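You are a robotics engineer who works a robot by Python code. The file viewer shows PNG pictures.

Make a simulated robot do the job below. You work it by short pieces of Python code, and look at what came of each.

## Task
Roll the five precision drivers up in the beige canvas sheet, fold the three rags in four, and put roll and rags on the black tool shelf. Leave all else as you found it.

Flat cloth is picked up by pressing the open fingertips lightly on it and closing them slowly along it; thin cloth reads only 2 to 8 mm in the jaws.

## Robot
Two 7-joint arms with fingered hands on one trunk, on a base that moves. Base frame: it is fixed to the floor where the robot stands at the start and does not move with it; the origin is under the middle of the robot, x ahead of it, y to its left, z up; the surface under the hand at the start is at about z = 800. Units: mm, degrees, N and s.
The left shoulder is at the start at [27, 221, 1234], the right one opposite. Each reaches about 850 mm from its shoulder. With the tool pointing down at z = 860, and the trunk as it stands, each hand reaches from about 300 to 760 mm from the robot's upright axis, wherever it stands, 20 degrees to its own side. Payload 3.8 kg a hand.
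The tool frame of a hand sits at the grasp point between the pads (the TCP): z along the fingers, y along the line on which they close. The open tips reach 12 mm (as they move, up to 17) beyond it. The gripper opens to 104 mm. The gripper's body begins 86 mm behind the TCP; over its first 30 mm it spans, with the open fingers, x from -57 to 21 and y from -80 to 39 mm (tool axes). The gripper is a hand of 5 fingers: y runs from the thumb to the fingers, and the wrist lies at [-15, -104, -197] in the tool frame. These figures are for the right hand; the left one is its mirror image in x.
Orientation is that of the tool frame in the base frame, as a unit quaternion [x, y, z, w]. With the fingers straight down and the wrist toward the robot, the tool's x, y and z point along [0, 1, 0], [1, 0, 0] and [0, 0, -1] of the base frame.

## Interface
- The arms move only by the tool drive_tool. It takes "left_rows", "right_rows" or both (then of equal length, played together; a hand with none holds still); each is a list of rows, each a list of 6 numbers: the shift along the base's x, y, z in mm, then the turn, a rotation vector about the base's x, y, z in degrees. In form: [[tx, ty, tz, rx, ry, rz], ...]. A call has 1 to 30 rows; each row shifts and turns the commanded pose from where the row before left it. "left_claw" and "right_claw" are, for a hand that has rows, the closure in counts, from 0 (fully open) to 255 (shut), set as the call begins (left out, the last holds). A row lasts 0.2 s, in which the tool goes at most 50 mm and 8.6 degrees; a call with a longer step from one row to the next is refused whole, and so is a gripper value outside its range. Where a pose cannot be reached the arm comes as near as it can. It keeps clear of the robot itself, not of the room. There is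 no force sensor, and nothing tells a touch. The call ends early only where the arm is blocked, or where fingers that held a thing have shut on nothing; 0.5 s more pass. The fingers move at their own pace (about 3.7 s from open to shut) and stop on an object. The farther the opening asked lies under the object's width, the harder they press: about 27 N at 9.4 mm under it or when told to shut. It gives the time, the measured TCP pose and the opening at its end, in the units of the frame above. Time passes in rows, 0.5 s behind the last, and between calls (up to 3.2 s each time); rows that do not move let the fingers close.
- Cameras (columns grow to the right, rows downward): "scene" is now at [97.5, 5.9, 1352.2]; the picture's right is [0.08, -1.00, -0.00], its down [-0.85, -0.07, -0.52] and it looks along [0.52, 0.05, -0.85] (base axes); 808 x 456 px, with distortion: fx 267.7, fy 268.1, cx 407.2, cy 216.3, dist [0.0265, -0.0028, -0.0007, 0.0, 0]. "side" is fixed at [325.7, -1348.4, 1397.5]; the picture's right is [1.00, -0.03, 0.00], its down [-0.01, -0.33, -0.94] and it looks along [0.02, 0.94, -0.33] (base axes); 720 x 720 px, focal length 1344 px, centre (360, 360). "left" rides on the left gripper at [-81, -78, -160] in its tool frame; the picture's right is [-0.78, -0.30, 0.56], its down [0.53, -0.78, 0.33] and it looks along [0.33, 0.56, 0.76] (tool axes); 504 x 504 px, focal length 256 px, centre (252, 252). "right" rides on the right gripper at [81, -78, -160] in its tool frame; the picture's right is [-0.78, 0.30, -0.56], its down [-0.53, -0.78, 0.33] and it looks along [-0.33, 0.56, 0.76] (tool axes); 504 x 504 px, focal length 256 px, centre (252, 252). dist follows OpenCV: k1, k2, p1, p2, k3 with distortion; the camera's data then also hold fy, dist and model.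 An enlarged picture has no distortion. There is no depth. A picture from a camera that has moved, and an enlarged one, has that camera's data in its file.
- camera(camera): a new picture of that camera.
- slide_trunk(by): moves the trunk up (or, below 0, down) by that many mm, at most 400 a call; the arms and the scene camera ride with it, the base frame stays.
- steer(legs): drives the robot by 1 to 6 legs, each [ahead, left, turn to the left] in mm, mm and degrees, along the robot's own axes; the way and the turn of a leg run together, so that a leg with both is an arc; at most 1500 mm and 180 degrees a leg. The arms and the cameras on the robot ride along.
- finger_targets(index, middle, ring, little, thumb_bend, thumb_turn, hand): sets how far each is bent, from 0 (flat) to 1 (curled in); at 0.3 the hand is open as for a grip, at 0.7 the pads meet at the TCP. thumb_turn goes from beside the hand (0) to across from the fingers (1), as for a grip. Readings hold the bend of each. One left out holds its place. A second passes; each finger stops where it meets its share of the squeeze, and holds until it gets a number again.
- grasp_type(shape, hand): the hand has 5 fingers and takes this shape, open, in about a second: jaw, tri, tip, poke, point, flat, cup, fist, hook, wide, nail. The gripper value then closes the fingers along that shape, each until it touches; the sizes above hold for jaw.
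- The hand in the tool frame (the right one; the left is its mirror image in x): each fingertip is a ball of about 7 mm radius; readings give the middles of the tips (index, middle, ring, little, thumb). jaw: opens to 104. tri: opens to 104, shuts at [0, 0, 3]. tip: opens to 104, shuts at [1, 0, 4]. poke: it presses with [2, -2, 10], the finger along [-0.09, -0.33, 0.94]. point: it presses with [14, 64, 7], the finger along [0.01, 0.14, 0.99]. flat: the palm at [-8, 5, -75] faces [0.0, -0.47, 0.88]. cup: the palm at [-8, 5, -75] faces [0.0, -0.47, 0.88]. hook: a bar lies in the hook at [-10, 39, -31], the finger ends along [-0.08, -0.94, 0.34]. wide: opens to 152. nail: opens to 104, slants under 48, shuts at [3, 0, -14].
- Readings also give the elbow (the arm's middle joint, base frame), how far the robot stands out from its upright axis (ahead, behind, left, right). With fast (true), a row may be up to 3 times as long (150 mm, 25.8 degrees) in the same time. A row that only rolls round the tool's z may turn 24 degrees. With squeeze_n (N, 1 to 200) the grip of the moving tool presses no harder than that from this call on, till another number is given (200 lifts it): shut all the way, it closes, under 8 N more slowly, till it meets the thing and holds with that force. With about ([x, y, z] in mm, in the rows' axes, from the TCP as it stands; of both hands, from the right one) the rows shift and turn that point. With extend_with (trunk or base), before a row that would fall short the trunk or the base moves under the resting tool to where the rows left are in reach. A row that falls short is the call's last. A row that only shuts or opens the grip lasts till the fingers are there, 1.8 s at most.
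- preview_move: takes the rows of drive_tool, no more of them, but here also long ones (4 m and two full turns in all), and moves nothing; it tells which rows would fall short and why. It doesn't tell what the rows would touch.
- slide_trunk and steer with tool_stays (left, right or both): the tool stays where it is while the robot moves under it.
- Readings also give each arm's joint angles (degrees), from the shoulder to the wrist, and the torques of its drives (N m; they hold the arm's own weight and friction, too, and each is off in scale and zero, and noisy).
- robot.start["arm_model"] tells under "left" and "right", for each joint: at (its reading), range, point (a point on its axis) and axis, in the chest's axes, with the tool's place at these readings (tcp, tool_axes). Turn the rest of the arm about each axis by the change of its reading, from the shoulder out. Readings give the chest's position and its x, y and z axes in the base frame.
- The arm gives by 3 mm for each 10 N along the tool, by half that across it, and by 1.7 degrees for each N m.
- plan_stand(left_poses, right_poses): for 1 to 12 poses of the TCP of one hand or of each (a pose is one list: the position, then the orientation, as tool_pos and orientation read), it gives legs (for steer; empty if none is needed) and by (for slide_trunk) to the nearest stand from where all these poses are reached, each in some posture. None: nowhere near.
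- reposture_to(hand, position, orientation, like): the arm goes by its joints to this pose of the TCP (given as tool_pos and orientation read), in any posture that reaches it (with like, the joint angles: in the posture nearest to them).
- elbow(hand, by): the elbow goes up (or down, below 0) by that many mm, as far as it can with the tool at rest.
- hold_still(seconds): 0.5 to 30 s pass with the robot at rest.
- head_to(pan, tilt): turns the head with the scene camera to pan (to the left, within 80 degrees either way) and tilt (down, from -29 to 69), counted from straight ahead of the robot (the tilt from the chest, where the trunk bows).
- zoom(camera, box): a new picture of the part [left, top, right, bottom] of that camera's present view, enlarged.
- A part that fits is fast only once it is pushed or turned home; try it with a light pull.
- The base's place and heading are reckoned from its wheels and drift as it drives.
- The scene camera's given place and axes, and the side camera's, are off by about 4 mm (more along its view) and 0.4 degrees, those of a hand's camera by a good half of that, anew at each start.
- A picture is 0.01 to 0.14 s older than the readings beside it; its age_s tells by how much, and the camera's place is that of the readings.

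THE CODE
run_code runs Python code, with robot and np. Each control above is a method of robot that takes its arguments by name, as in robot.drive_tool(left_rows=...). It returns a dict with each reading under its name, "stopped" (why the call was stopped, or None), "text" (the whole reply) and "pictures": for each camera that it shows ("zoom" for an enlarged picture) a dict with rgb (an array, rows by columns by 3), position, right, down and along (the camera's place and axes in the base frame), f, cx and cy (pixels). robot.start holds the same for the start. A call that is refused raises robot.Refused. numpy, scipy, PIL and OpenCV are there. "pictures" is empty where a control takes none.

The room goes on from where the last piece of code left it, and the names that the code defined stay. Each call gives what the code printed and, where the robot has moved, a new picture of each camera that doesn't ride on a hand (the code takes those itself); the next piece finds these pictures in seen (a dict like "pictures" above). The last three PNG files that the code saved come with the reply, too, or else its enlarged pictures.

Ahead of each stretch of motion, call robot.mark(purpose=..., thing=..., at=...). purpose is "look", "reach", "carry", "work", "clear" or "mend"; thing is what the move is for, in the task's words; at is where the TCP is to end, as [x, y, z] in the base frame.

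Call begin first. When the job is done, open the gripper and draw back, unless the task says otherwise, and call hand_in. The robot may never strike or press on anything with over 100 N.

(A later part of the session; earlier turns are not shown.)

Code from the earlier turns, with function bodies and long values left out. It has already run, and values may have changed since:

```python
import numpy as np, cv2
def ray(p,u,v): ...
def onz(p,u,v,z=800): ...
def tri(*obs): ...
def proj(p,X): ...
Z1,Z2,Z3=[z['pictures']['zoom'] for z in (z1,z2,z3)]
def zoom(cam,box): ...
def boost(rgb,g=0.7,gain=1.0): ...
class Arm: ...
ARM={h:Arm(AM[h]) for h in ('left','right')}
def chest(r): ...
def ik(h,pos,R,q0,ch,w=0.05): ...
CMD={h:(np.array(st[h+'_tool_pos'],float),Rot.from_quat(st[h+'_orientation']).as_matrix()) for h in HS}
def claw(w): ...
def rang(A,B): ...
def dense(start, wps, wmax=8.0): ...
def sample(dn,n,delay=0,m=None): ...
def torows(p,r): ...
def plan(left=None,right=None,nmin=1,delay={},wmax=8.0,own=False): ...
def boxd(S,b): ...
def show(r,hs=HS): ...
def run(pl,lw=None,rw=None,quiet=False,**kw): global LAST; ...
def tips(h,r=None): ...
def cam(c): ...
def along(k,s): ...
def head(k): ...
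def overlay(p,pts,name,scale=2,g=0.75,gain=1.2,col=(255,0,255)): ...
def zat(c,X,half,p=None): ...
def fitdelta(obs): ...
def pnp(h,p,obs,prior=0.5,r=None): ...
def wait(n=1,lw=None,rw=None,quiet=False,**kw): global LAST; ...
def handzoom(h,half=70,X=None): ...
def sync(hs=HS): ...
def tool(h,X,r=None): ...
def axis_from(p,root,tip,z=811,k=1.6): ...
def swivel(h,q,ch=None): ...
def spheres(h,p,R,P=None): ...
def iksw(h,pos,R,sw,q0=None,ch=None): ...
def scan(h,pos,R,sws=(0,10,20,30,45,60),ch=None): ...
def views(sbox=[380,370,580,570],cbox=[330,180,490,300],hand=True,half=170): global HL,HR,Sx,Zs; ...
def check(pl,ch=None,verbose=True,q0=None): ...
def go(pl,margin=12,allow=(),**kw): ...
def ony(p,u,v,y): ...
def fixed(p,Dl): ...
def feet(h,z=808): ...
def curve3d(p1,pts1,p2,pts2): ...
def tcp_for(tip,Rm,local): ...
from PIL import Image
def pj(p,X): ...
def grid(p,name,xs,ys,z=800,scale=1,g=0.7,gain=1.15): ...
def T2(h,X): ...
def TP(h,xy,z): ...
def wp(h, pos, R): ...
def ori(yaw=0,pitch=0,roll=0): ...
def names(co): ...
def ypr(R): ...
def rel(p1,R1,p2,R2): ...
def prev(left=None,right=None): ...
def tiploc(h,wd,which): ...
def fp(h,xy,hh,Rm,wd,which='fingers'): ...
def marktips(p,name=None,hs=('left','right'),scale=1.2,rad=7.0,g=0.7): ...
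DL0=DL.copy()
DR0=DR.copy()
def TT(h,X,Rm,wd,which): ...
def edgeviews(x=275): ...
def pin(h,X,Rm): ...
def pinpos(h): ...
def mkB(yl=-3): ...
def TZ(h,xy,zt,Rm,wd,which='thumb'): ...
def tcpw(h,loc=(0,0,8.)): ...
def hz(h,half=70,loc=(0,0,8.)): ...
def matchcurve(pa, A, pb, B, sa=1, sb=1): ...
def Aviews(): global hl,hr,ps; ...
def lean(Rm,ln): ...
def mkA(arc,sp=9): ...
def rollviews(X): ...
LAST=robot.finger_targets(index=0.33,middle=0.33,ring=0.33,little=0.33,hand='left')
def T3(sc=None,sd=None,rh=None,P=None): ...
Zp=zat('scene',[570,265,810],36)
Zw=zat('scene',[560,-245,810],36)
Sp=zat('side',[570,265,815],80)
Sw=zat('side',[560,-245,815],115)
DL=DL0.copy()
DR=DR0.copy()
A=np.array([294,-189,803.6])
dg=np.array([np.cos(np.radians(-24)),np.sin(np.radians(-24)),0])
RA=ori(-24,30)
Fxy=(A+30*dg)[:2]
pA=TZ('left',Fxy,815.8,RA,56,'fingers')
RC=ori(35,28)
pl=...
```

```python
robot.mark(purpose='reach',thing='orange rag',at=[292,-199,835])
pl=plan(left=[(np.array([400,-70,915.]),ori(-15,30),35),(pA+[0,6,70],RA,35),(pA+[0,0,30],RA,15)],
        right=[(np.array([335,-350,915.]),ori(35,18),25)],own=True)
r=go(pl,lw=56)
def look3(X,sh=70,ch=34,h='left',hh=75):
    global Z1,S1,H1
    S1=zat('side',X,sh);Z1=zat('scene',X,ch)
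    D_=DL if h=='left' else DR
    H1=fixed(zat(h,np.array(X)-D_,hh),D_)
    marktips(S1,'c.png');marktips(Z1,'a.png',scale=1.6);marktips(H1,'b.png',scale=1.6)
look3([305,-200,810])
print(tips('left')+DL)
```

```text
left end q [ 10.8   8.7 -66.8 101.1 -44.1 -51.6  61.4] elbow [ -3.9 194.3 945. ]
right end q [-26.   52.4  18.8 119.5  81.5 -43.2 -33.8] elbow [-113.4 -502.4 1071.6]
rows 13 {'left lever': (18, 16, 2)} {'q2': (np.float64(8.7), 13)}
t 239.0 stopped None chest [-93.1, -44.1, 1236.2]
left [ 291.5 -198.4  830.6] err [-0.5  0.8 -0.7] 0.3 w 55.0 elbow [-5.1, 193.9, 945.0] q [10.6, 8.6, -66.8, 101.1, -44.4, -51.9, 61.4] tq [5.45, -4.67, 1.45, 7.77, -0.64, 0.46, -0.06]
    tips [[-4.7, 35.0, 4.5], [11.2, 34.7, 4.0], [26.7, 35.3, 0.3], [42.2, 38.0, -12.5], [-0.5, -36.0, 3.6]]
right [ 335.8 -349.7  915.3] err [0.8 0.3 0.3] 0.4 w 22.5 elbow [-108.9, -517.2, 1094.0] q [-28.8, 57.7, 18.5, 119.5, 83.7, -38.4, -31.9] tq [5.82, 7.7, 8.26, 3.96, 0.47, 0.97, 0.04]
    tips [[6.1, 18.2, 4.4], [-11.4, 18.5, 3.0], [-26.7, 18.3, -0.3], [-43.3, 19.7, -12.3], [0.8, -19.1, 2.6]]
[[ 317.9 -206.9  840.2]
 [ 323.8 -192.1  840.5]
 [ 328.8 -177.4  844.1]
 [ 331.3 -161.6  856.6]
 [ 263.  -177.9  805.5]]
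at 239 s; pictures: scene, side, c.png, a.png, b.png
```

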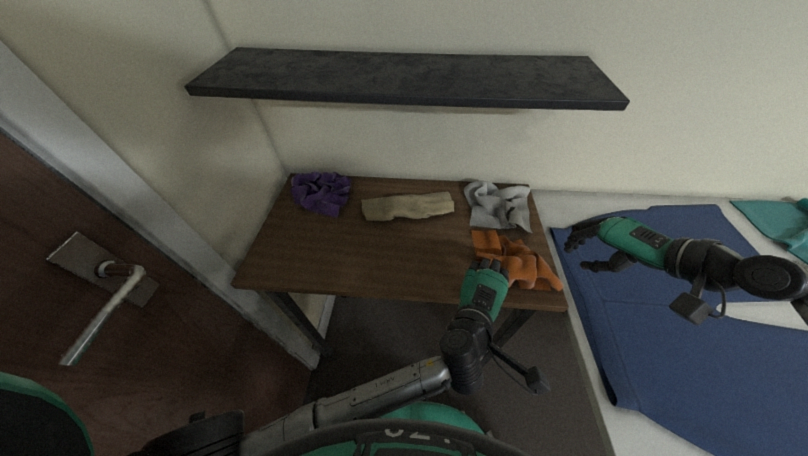

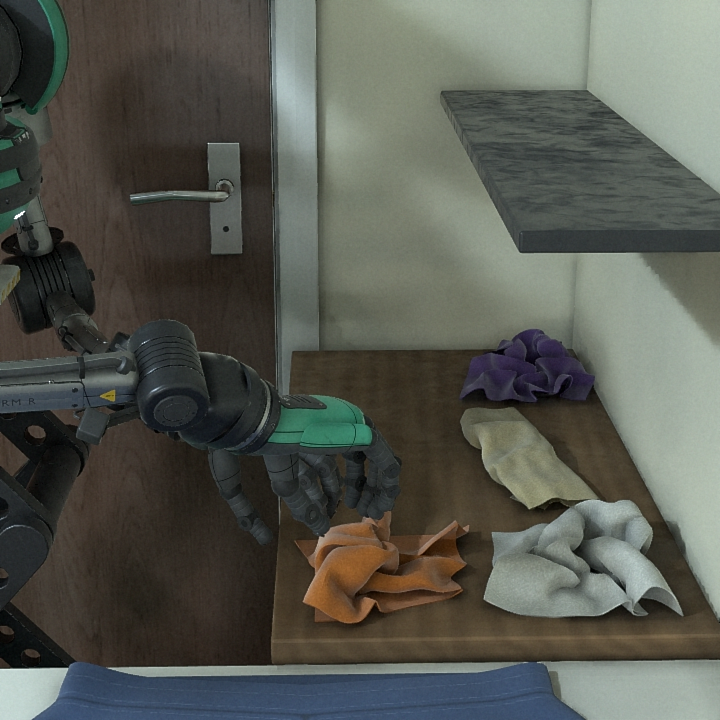

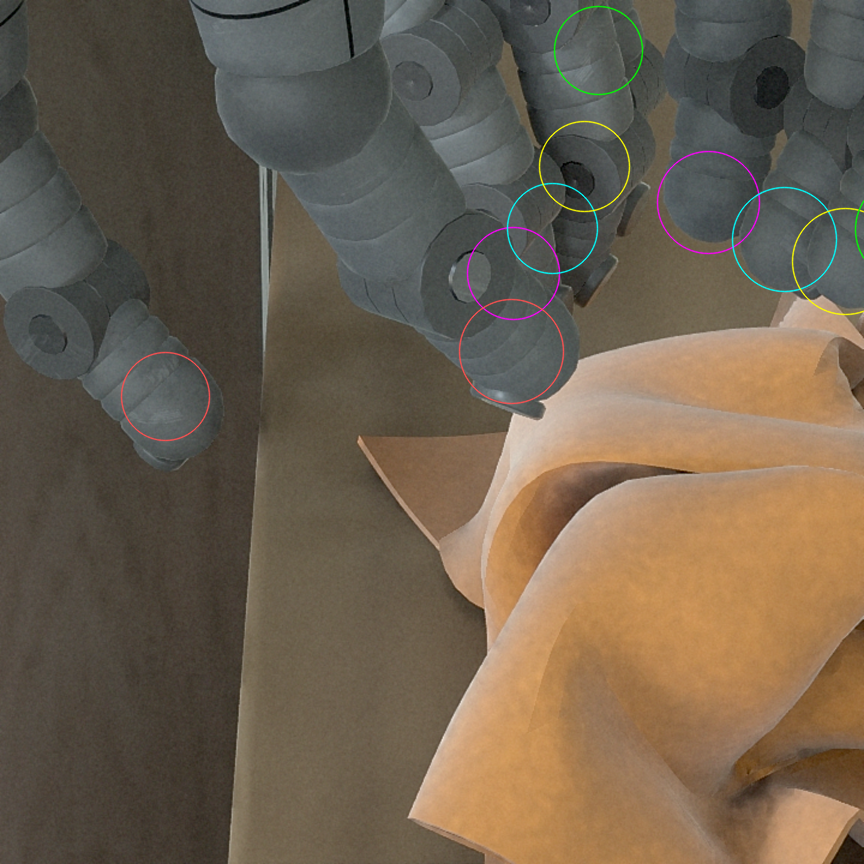

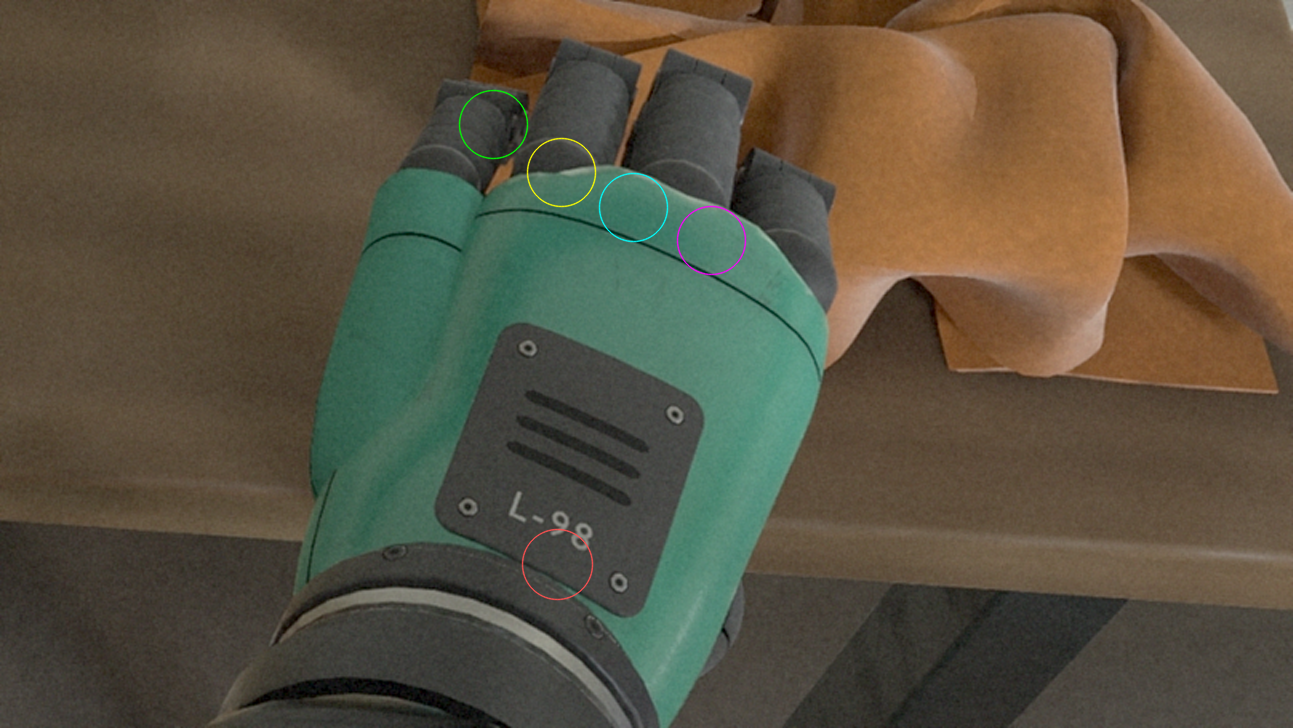

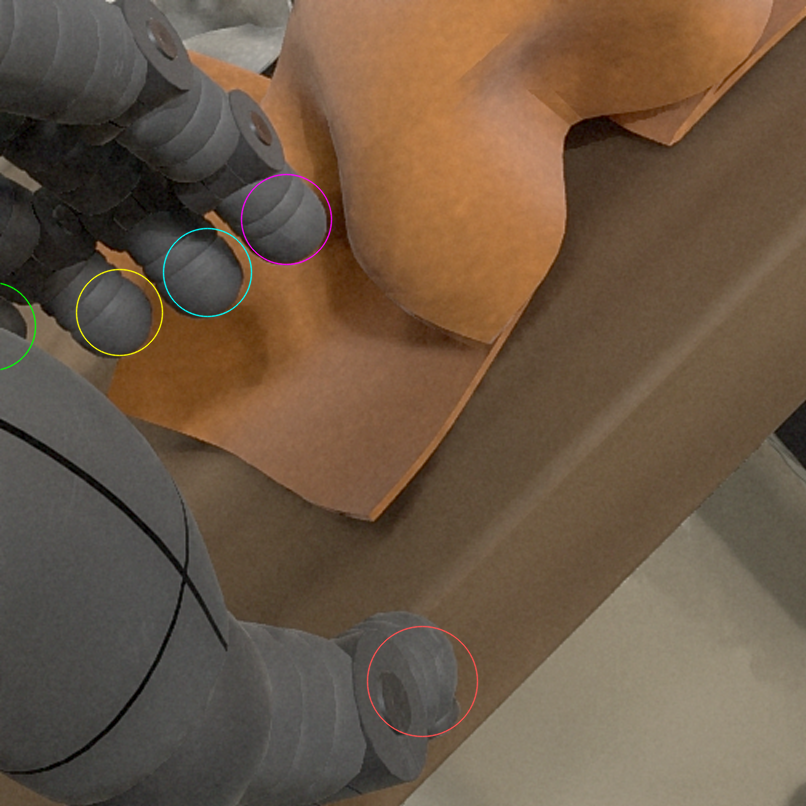

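```python
print(pj(H1,A)*1.6, pj(H1,[307,-220.3,802.3])*1.6, pj(H1,[312.9,-264.8,803.6])*1.6)
for z in (800,802,804): print(z,onz(H1,372/1.6,519/1.6,z),onz(H1,493/1.6,343/1.6,z-1.3),onz(H1,672/1.6,144/1.6,z))
print(tri((H1,372/1.6,519/1.6),(S1,358/1.2,440/1.2)))
print('edge',[onz(H1,u/1.6,v/1.6,797) for u,v in ((560,470),(700,330),(790,245))])
```

```text
[403.6 511.7] [519.6 337.8] [692.8 128.7]
800 [ 303.5 -184.   800. ] [ 316.7 -217.3  798.7] [ 319.6 -262.5  800. ]
802 [ 300.6 -184.3  802. ] [ 313.7 -217.1  800.7] [ 316.5 -261.6  802. ]
804 [ 297.7 -184.6  804. ] [ 310.6 -216.9  802.7] [ 313.4 -260.7  804. ]
(array([ 294.4, -185.8,  803.8]), [2.3, 2.3])
edge [array([ 283.9, -209.7,  797. ]), array([ 284. , -238.4,  797. ]), array([ 283.4, -256.3,  797. ])]
at 239 s; pictures: none, as the robot has not moved
```

```python
F0=np.array([322.2,-197.0]);F1=F0-39*dg[:2]
robot.mark(purpose='reach',thing='orange rag',at=[275,-186,806])
r=go(plan(left=[(TZ('left',F0,818,RA,56,'fingers'),None,12),(TZ('left',F0,811.6,RA,56,'fingers'),None,5)]),allow=('left table',),quiet=True)
print(tips('left')[[0,1,4]],LAST['left_joint torques'])
r=go(plan(left=[(TZ('left',F1,812.0,RA,20,'fingers'),None,4.5)]),lw=20,allow=('left table',))
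print(tips('left')+DL)
look3([290,-190,805])
```

```text
left end q [ 10.    8.9 -66.8  95.6 -48.4 -47.5  67.1] elbow [ -7.6 195.2 944.7]
rows 5 {} {'q2': (np.float64(8.7), 0)}
[[ 320.3 -213.2  814.6]
 [ 327.5 -197.8  814.8]
 [ 265.8 -183.2  778.4]] [4.28, -3.11, 1.17, 4.42, 0.04, 0.09, -0.05]
left end q [  8.1  11.8 -68.2 100.8 -49.  -50.   66.7] elbow [-18.5 209.9 944.9]
rows 7 {} {'q2': (np.float64(9.0), 0)}
t 242.4 stopped None chest [-93.4, -44.0, 1236.7]
left [ 272.  -185.4  807.7] err [0.6 0.  1.2] 0.2 w 24.0 elbow [-20.1, 209.1, 945.0] q [7.8, 11.7, -68.0, 101.1, -49.3, -50.1, 66.6] tq [2.94, -2.8, 0.42, 5.55, -0.07, -0.09, -0.1]
    tips [[-6.3, 19.2, 4.4], [11.1, 21.0, 4.4], [26.5, 16.8, -0.1], [41.8, 18.7, -12.3], [0.2, -16.5, 2.6]]
[[ 285.2 -189.8  809.5]
 [ 293.6 -174.5  810.4]
 [ 294.5 -158.   812.2]
 [ 296.5 -142.2  823.8]
 [ 258.7 -171.   793.2]]
at 243 s; pictures: scene, side, c.png, a.png, b.png
```

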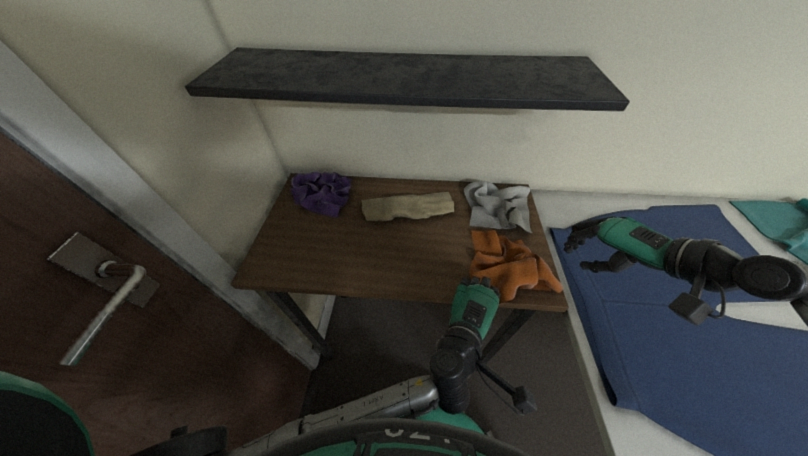

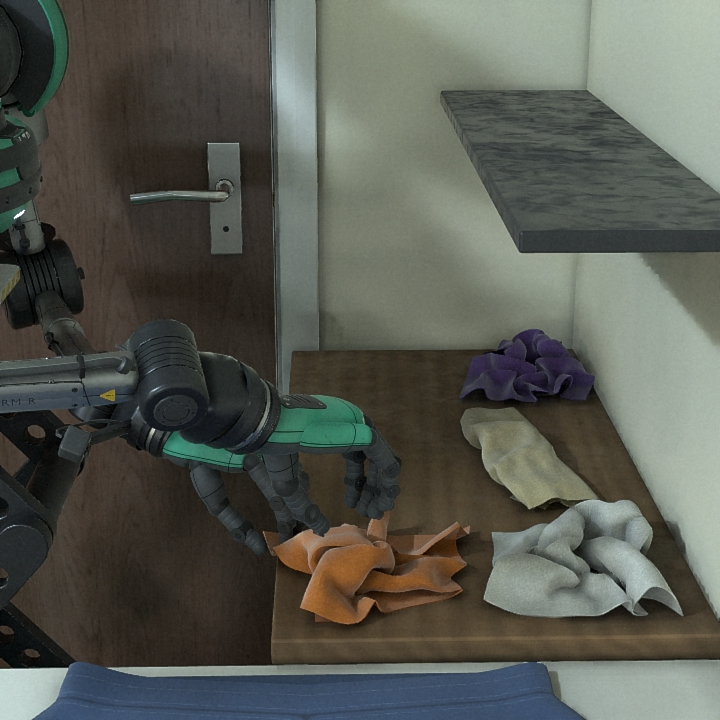

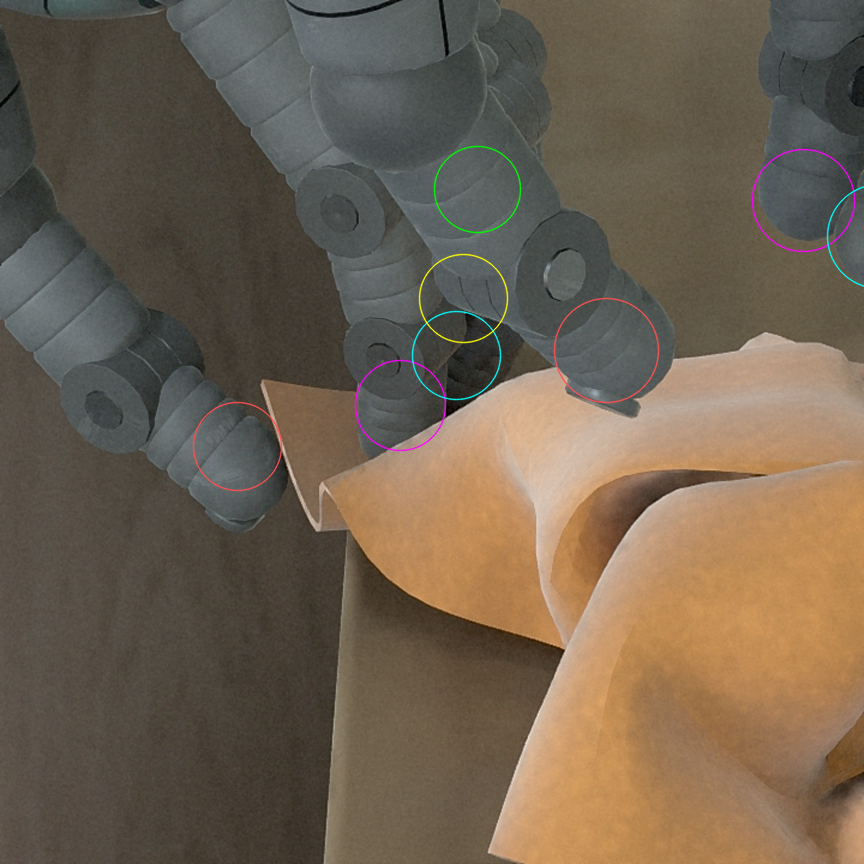

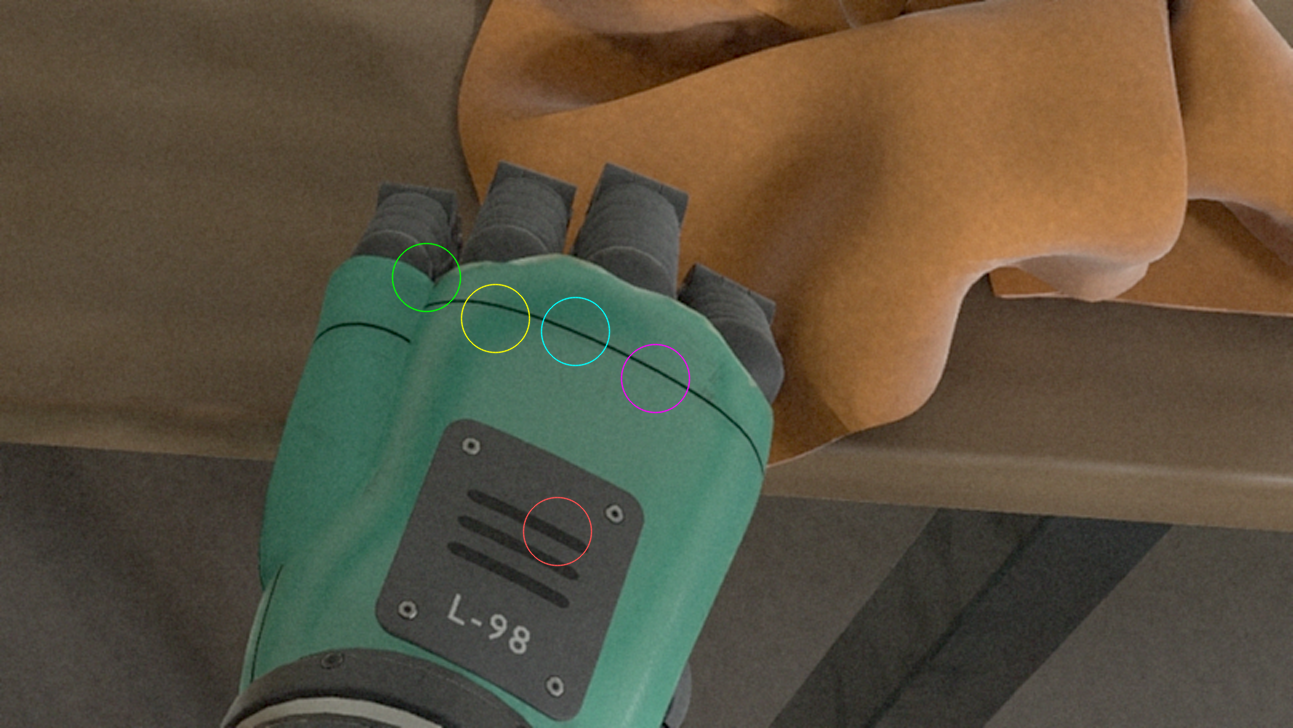

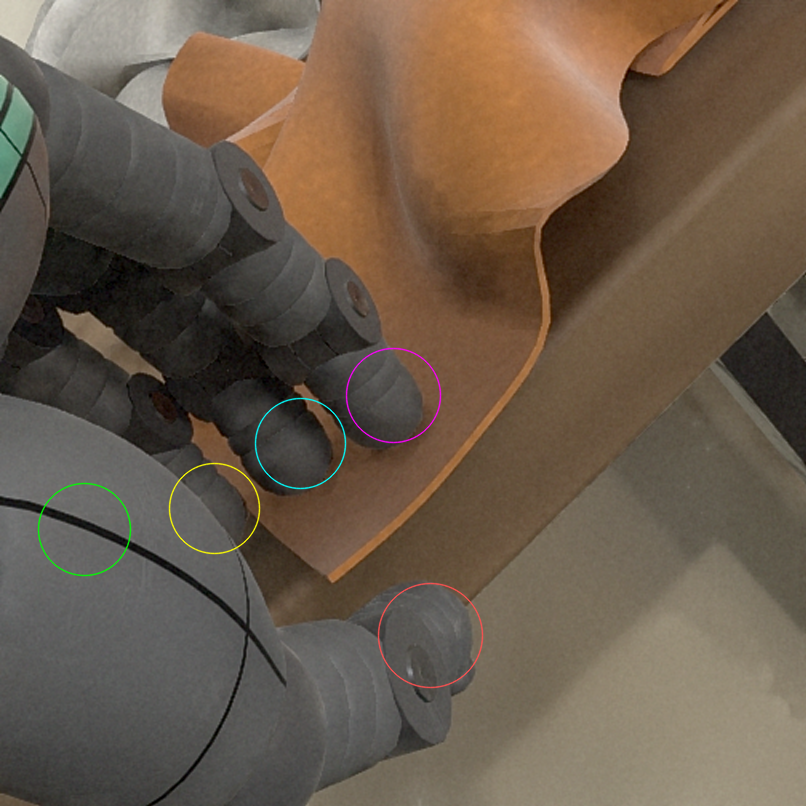

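```python
robot.mark(purpose='work',thing='orange rag',at=[280,-180,835])
p,R=CMD['left']
r=go(plan(left=[(p+[4,-1.5,6],None,2)],nmin=5),lw=0,squeeze_n=15,allow=('left table',))
r=go(plan(left=[(p+[8,4,28],None,8)]),allow=('left table',))
print(tips('left')+DL)
look3([290,-190,820])
```

```text
left end q [  8.5  11.4 -67.8 101.4 -47.9 -50.3  65.4] elbow [-16.3 208.  945.1]
rows 5 {} {'q2': (np.float64(11.4), 5)}
t 245.1 stopped None chest [-94.0, -44.0, 1236.6]
left [ 272.8 -186.5  812.2] err [-2.6  0.4 -0.3] 0.2 w 0.6 elbow [-18.1, 208.0, 945.0] q [8.1, 11.5, -67.8, 101.7, -48.0, -50.6, 65.3] tq [6.06, -3.91, 3.0, 6.01, -0.81, -0.01, -0.13]
    tips [[-7.5, 10.8, 4.4], [10.9, 12.7, 2.7], [28.2, 6.3, 0.4], [43.6, 7.1, -11.8], [0.1, -1.8, 2.8]]
left end q [  9.2  12.5 -67.1 105.7 -44.2 -52.4  61.5] elbow [-12.9 213.5 946.1]
rows 4 {} {'q2': (np.float64(11.4), 0)}
t 246.3 stopped None chest [-93.3, -44.4, 1236.8]
left [ 279.  -180.6  834.1] err [-0.4  0.8 -0.4] 0.3 w 0.0 elbow [-15.1, 212.9, 946.2] q [8.7, 12.4, -66.8, 105.9, -44.5, -52.5, 61.2] tq [4.96, -4.61, 1.26, 7.41, -0.75, 0.48, -0.01]
    tips [[-6.1, 10.3, 4.7], [10.2, 11.9, 3.1], [28.2, 6.3, 0.4], [43.6, 7.1, -11.8], [0.0, -2.5, 2.9]]
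[[ 285.4 -181.7  831.1]
 [ 292.5 -167.   833.3]
 [ 294.  -148.1  832.9]
 [ 295.3 -131.8  843.9]
 [ 276.8 -171.3  826.3]]
at 246 s; pictures: scene, side, c.png, a.png, b.png
```

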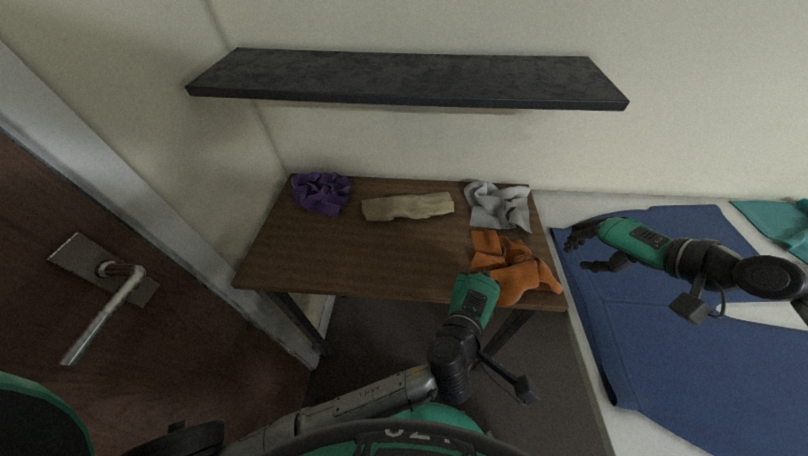

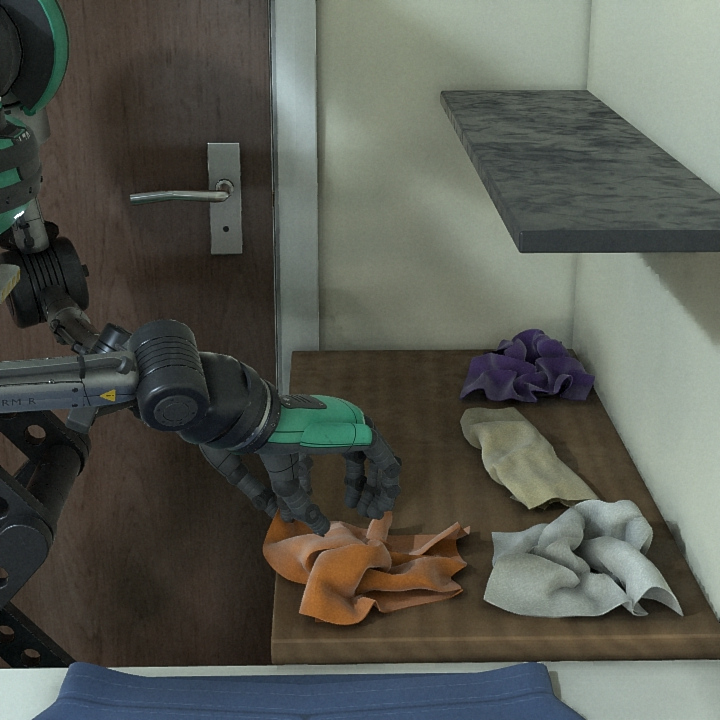

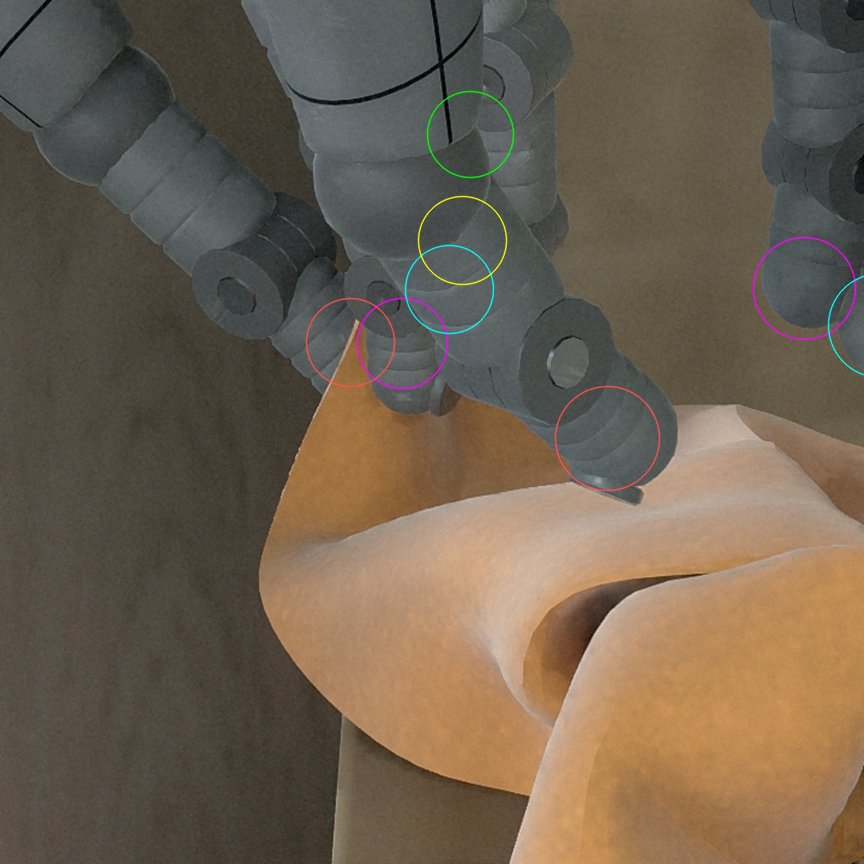

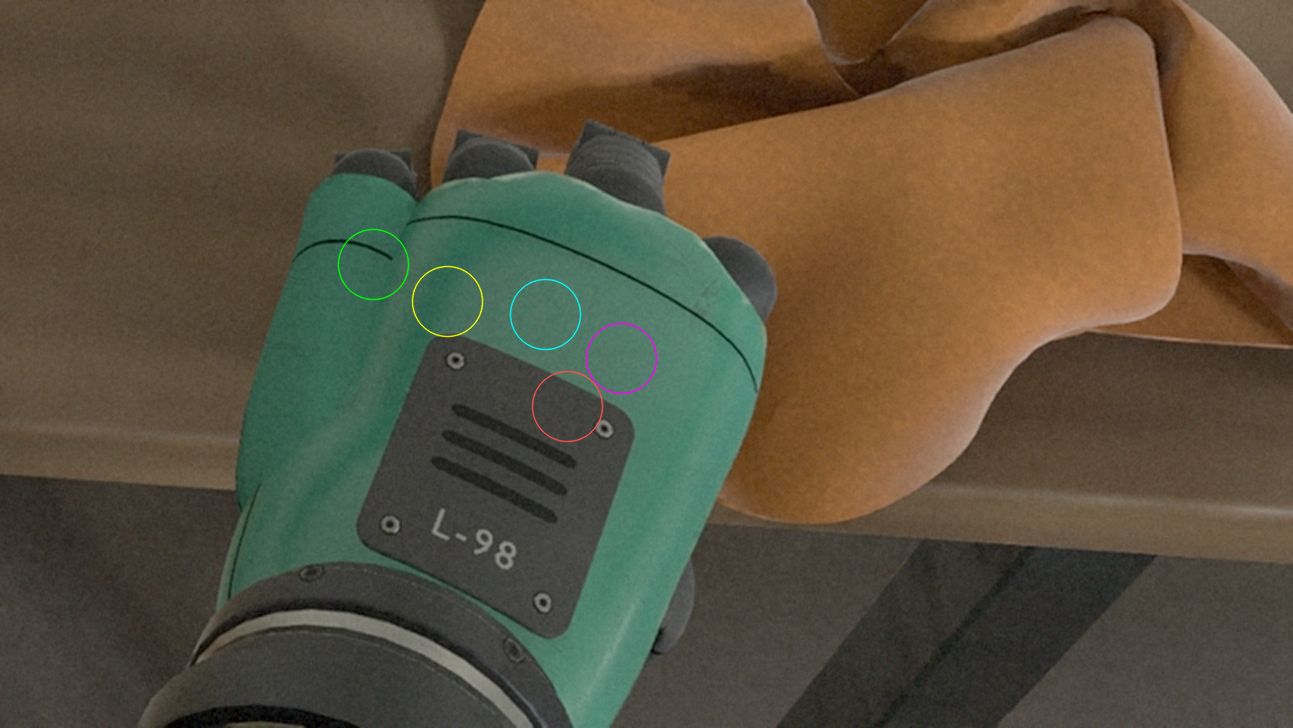

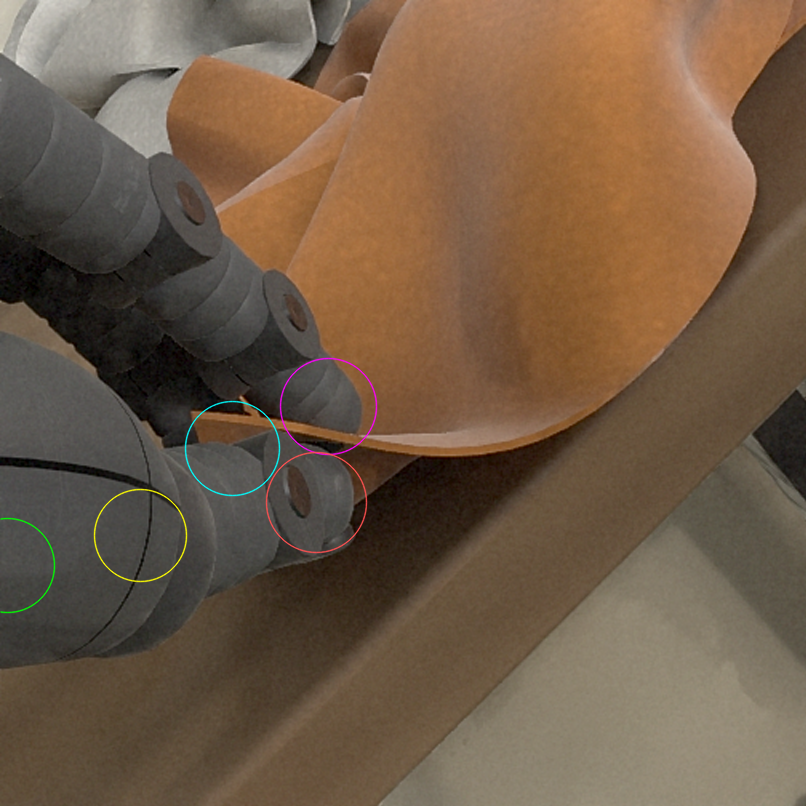

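```python
robot.mark(purpose='work',thing='orange rag',at=[285,-35,870])
r=go(plan(left=[(np.array([285,-35,872.]),ori(-14,24),22)]))
def ragviews(X,sh=150,ch=70,h='right'):
    global Z1,S1,H1,H2
    S1=zat('side',X,sh);Z1=zat('scene',X,ch);H1=fixed(cam('left'),DL);H2=fixed(cam('right'),DR)
    marktips(S1,'c.png',hs=());marktips(Z1,'a.png',hs=(),scale=1.8)
    Image.fromarray(np.hstack([marktips(H1,hs=(),scale=1.6),marktips(H2,hs=(),scale=1.6)])).save('b.png')
ragviews([360,-190,820])
```

```text
left end q [  3.6  32.1 -55.7 128.9 -30.8 -62.4  57.5] elbow [-35.6 311.1 974.4]
rows 8 {'left leftwall': (18, 16, 8), 'left lever': (33, 16, 8)} {'q2': (np.float64(12.4), 0)}
t 248.5 stopped None chest [-93.3, -44.4, 1236.4]
left [284.7 -34.6 872.7] err [-0.3  0.4  0.7] 0.2 w 0.0 elbow [-34.1, 312.8, 975.1] q [4.0, 32.4, -56.0, 129.2, -30.6, -62.6, 57.6] tq [4.53, 1.13, 2.64, 6.96, -0.65, 0.49, -0.03]
    tips [[-5.6, 10.7, 4.9], [10.7, 10.4, 4.2], [28.9, 3.1, 0.2], [42.8, 4.7, -12.0], [0.8, -0.2, 2.1]]
at 250 s; pictures: scene, side, c.png, a.png, b.png
```

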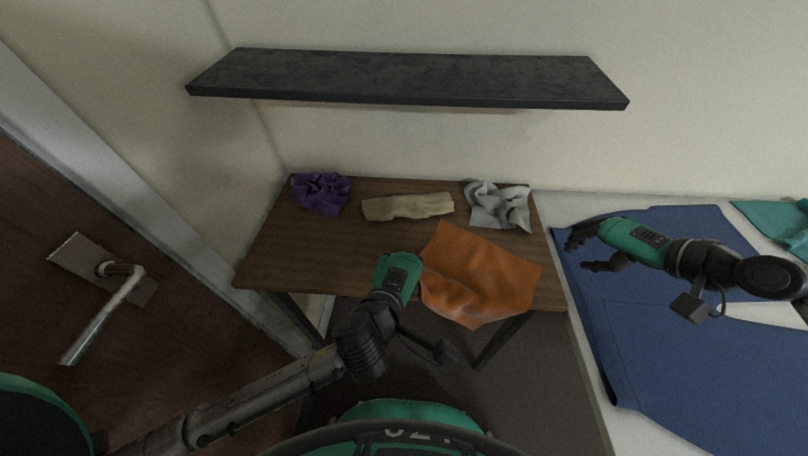

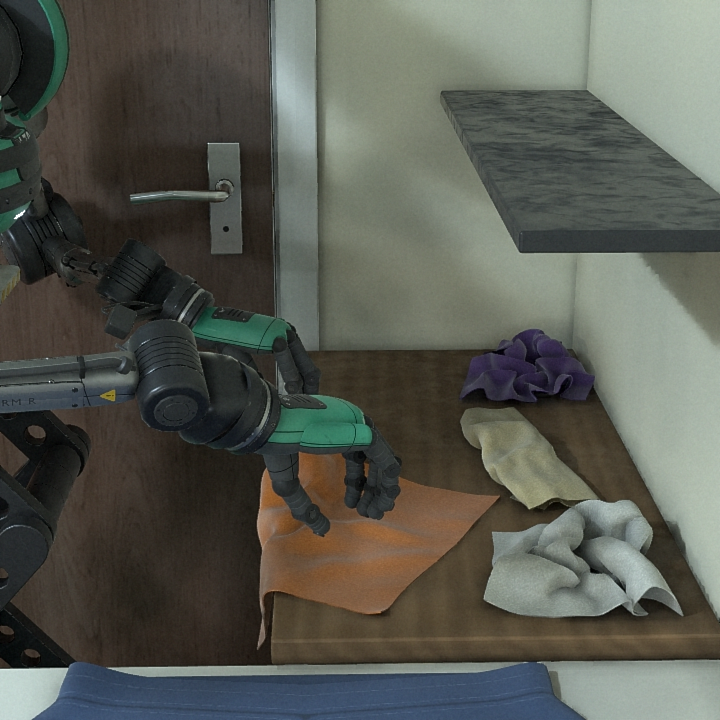

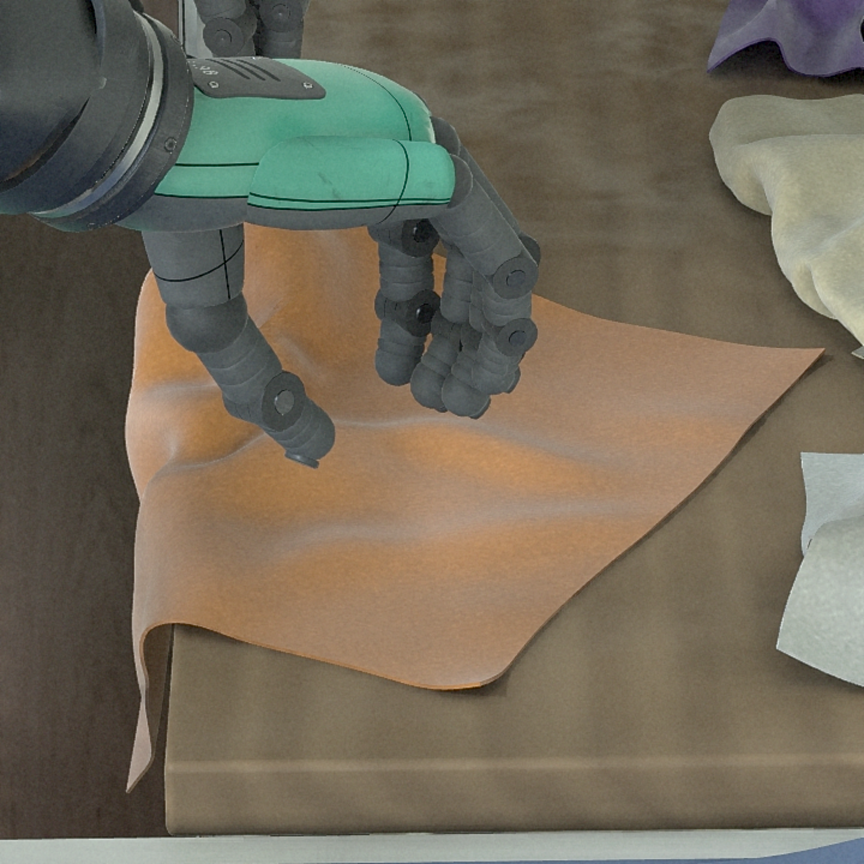

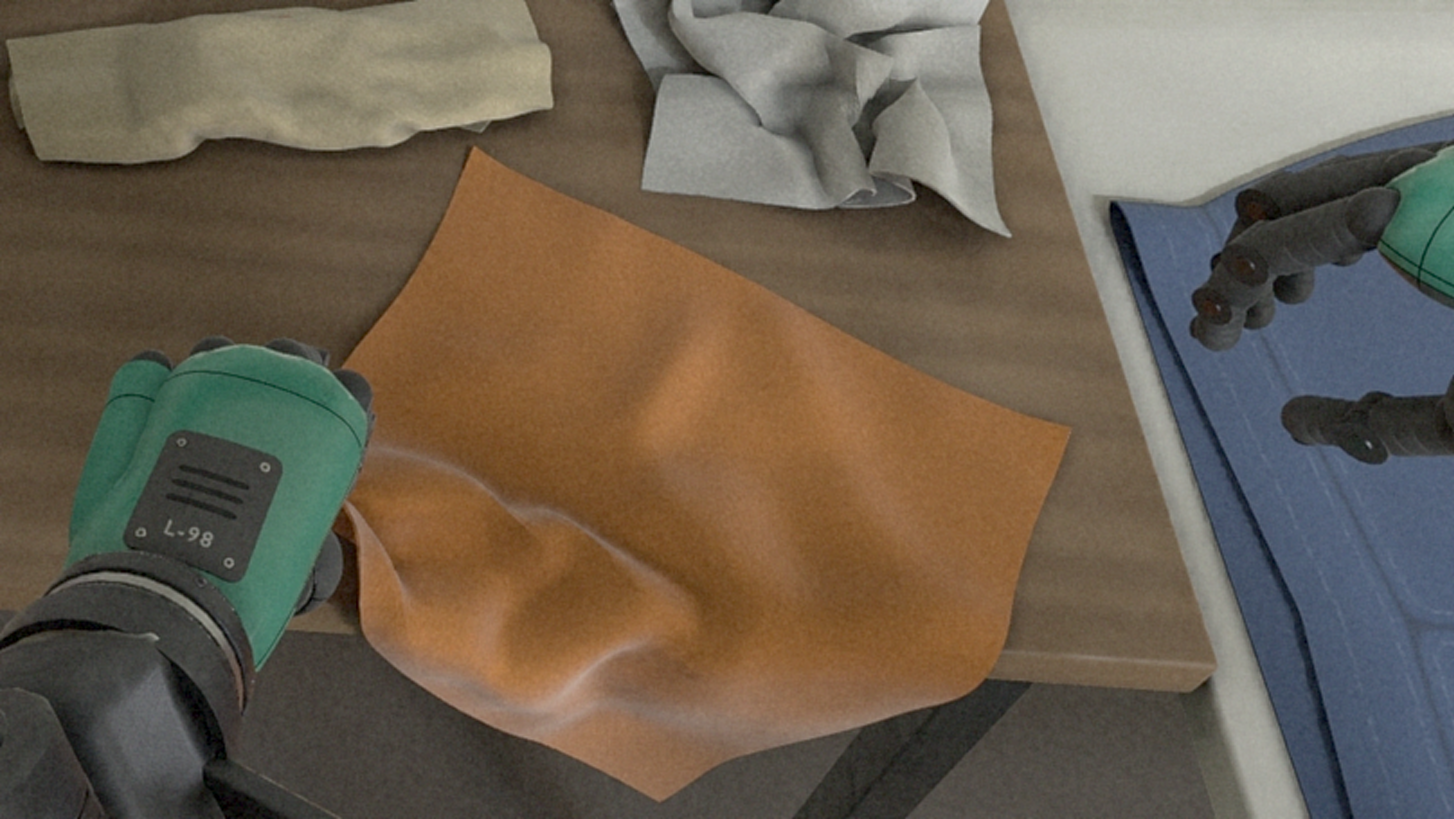

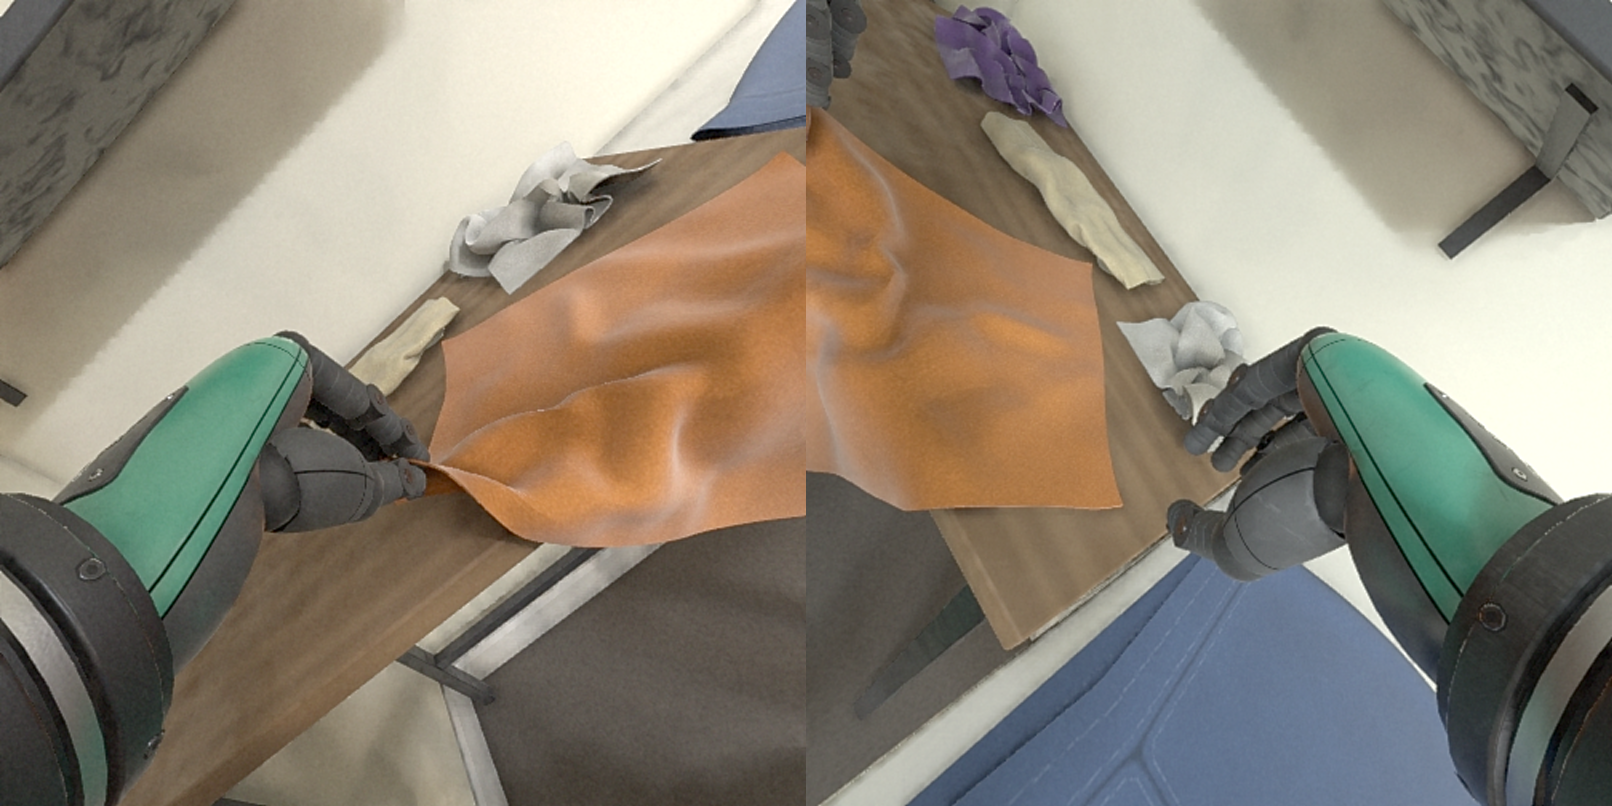

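```python
Z1=zat('scene',[360,-190,820],70);S1=zat('side',[360,-190,780],150)
marktips(Z1,'a.png',hs=(),scale=1.8);marktips(S1,'c.png',hs=())
grid(Z1,'b.png',range(280,521,40),range(-340,21,40),z=800,scale=1.8)
B=onz(Z1,474/1.8,147/1.8,801);D=onz(Z1,1071/1.8,429/1.8,802);print(B,D,np.linalg.norm(B-D))
print('pin',pinpos('left'),np.linalg.norm(pinpos('left')-B))
print('edge cross',onz(Z1,1003/1.8,645/1.8,800))
```

```text
[504.9 -90.1 801. ] [ 372.7 -329.5  802. ] 273.48215456645954
pin [284.2 -26.2 863.9] 238.19664060851863
edge cross [ 279.9 -283.4  800. ]
at 250 s; pictures: a.png, c.png, b.png
```

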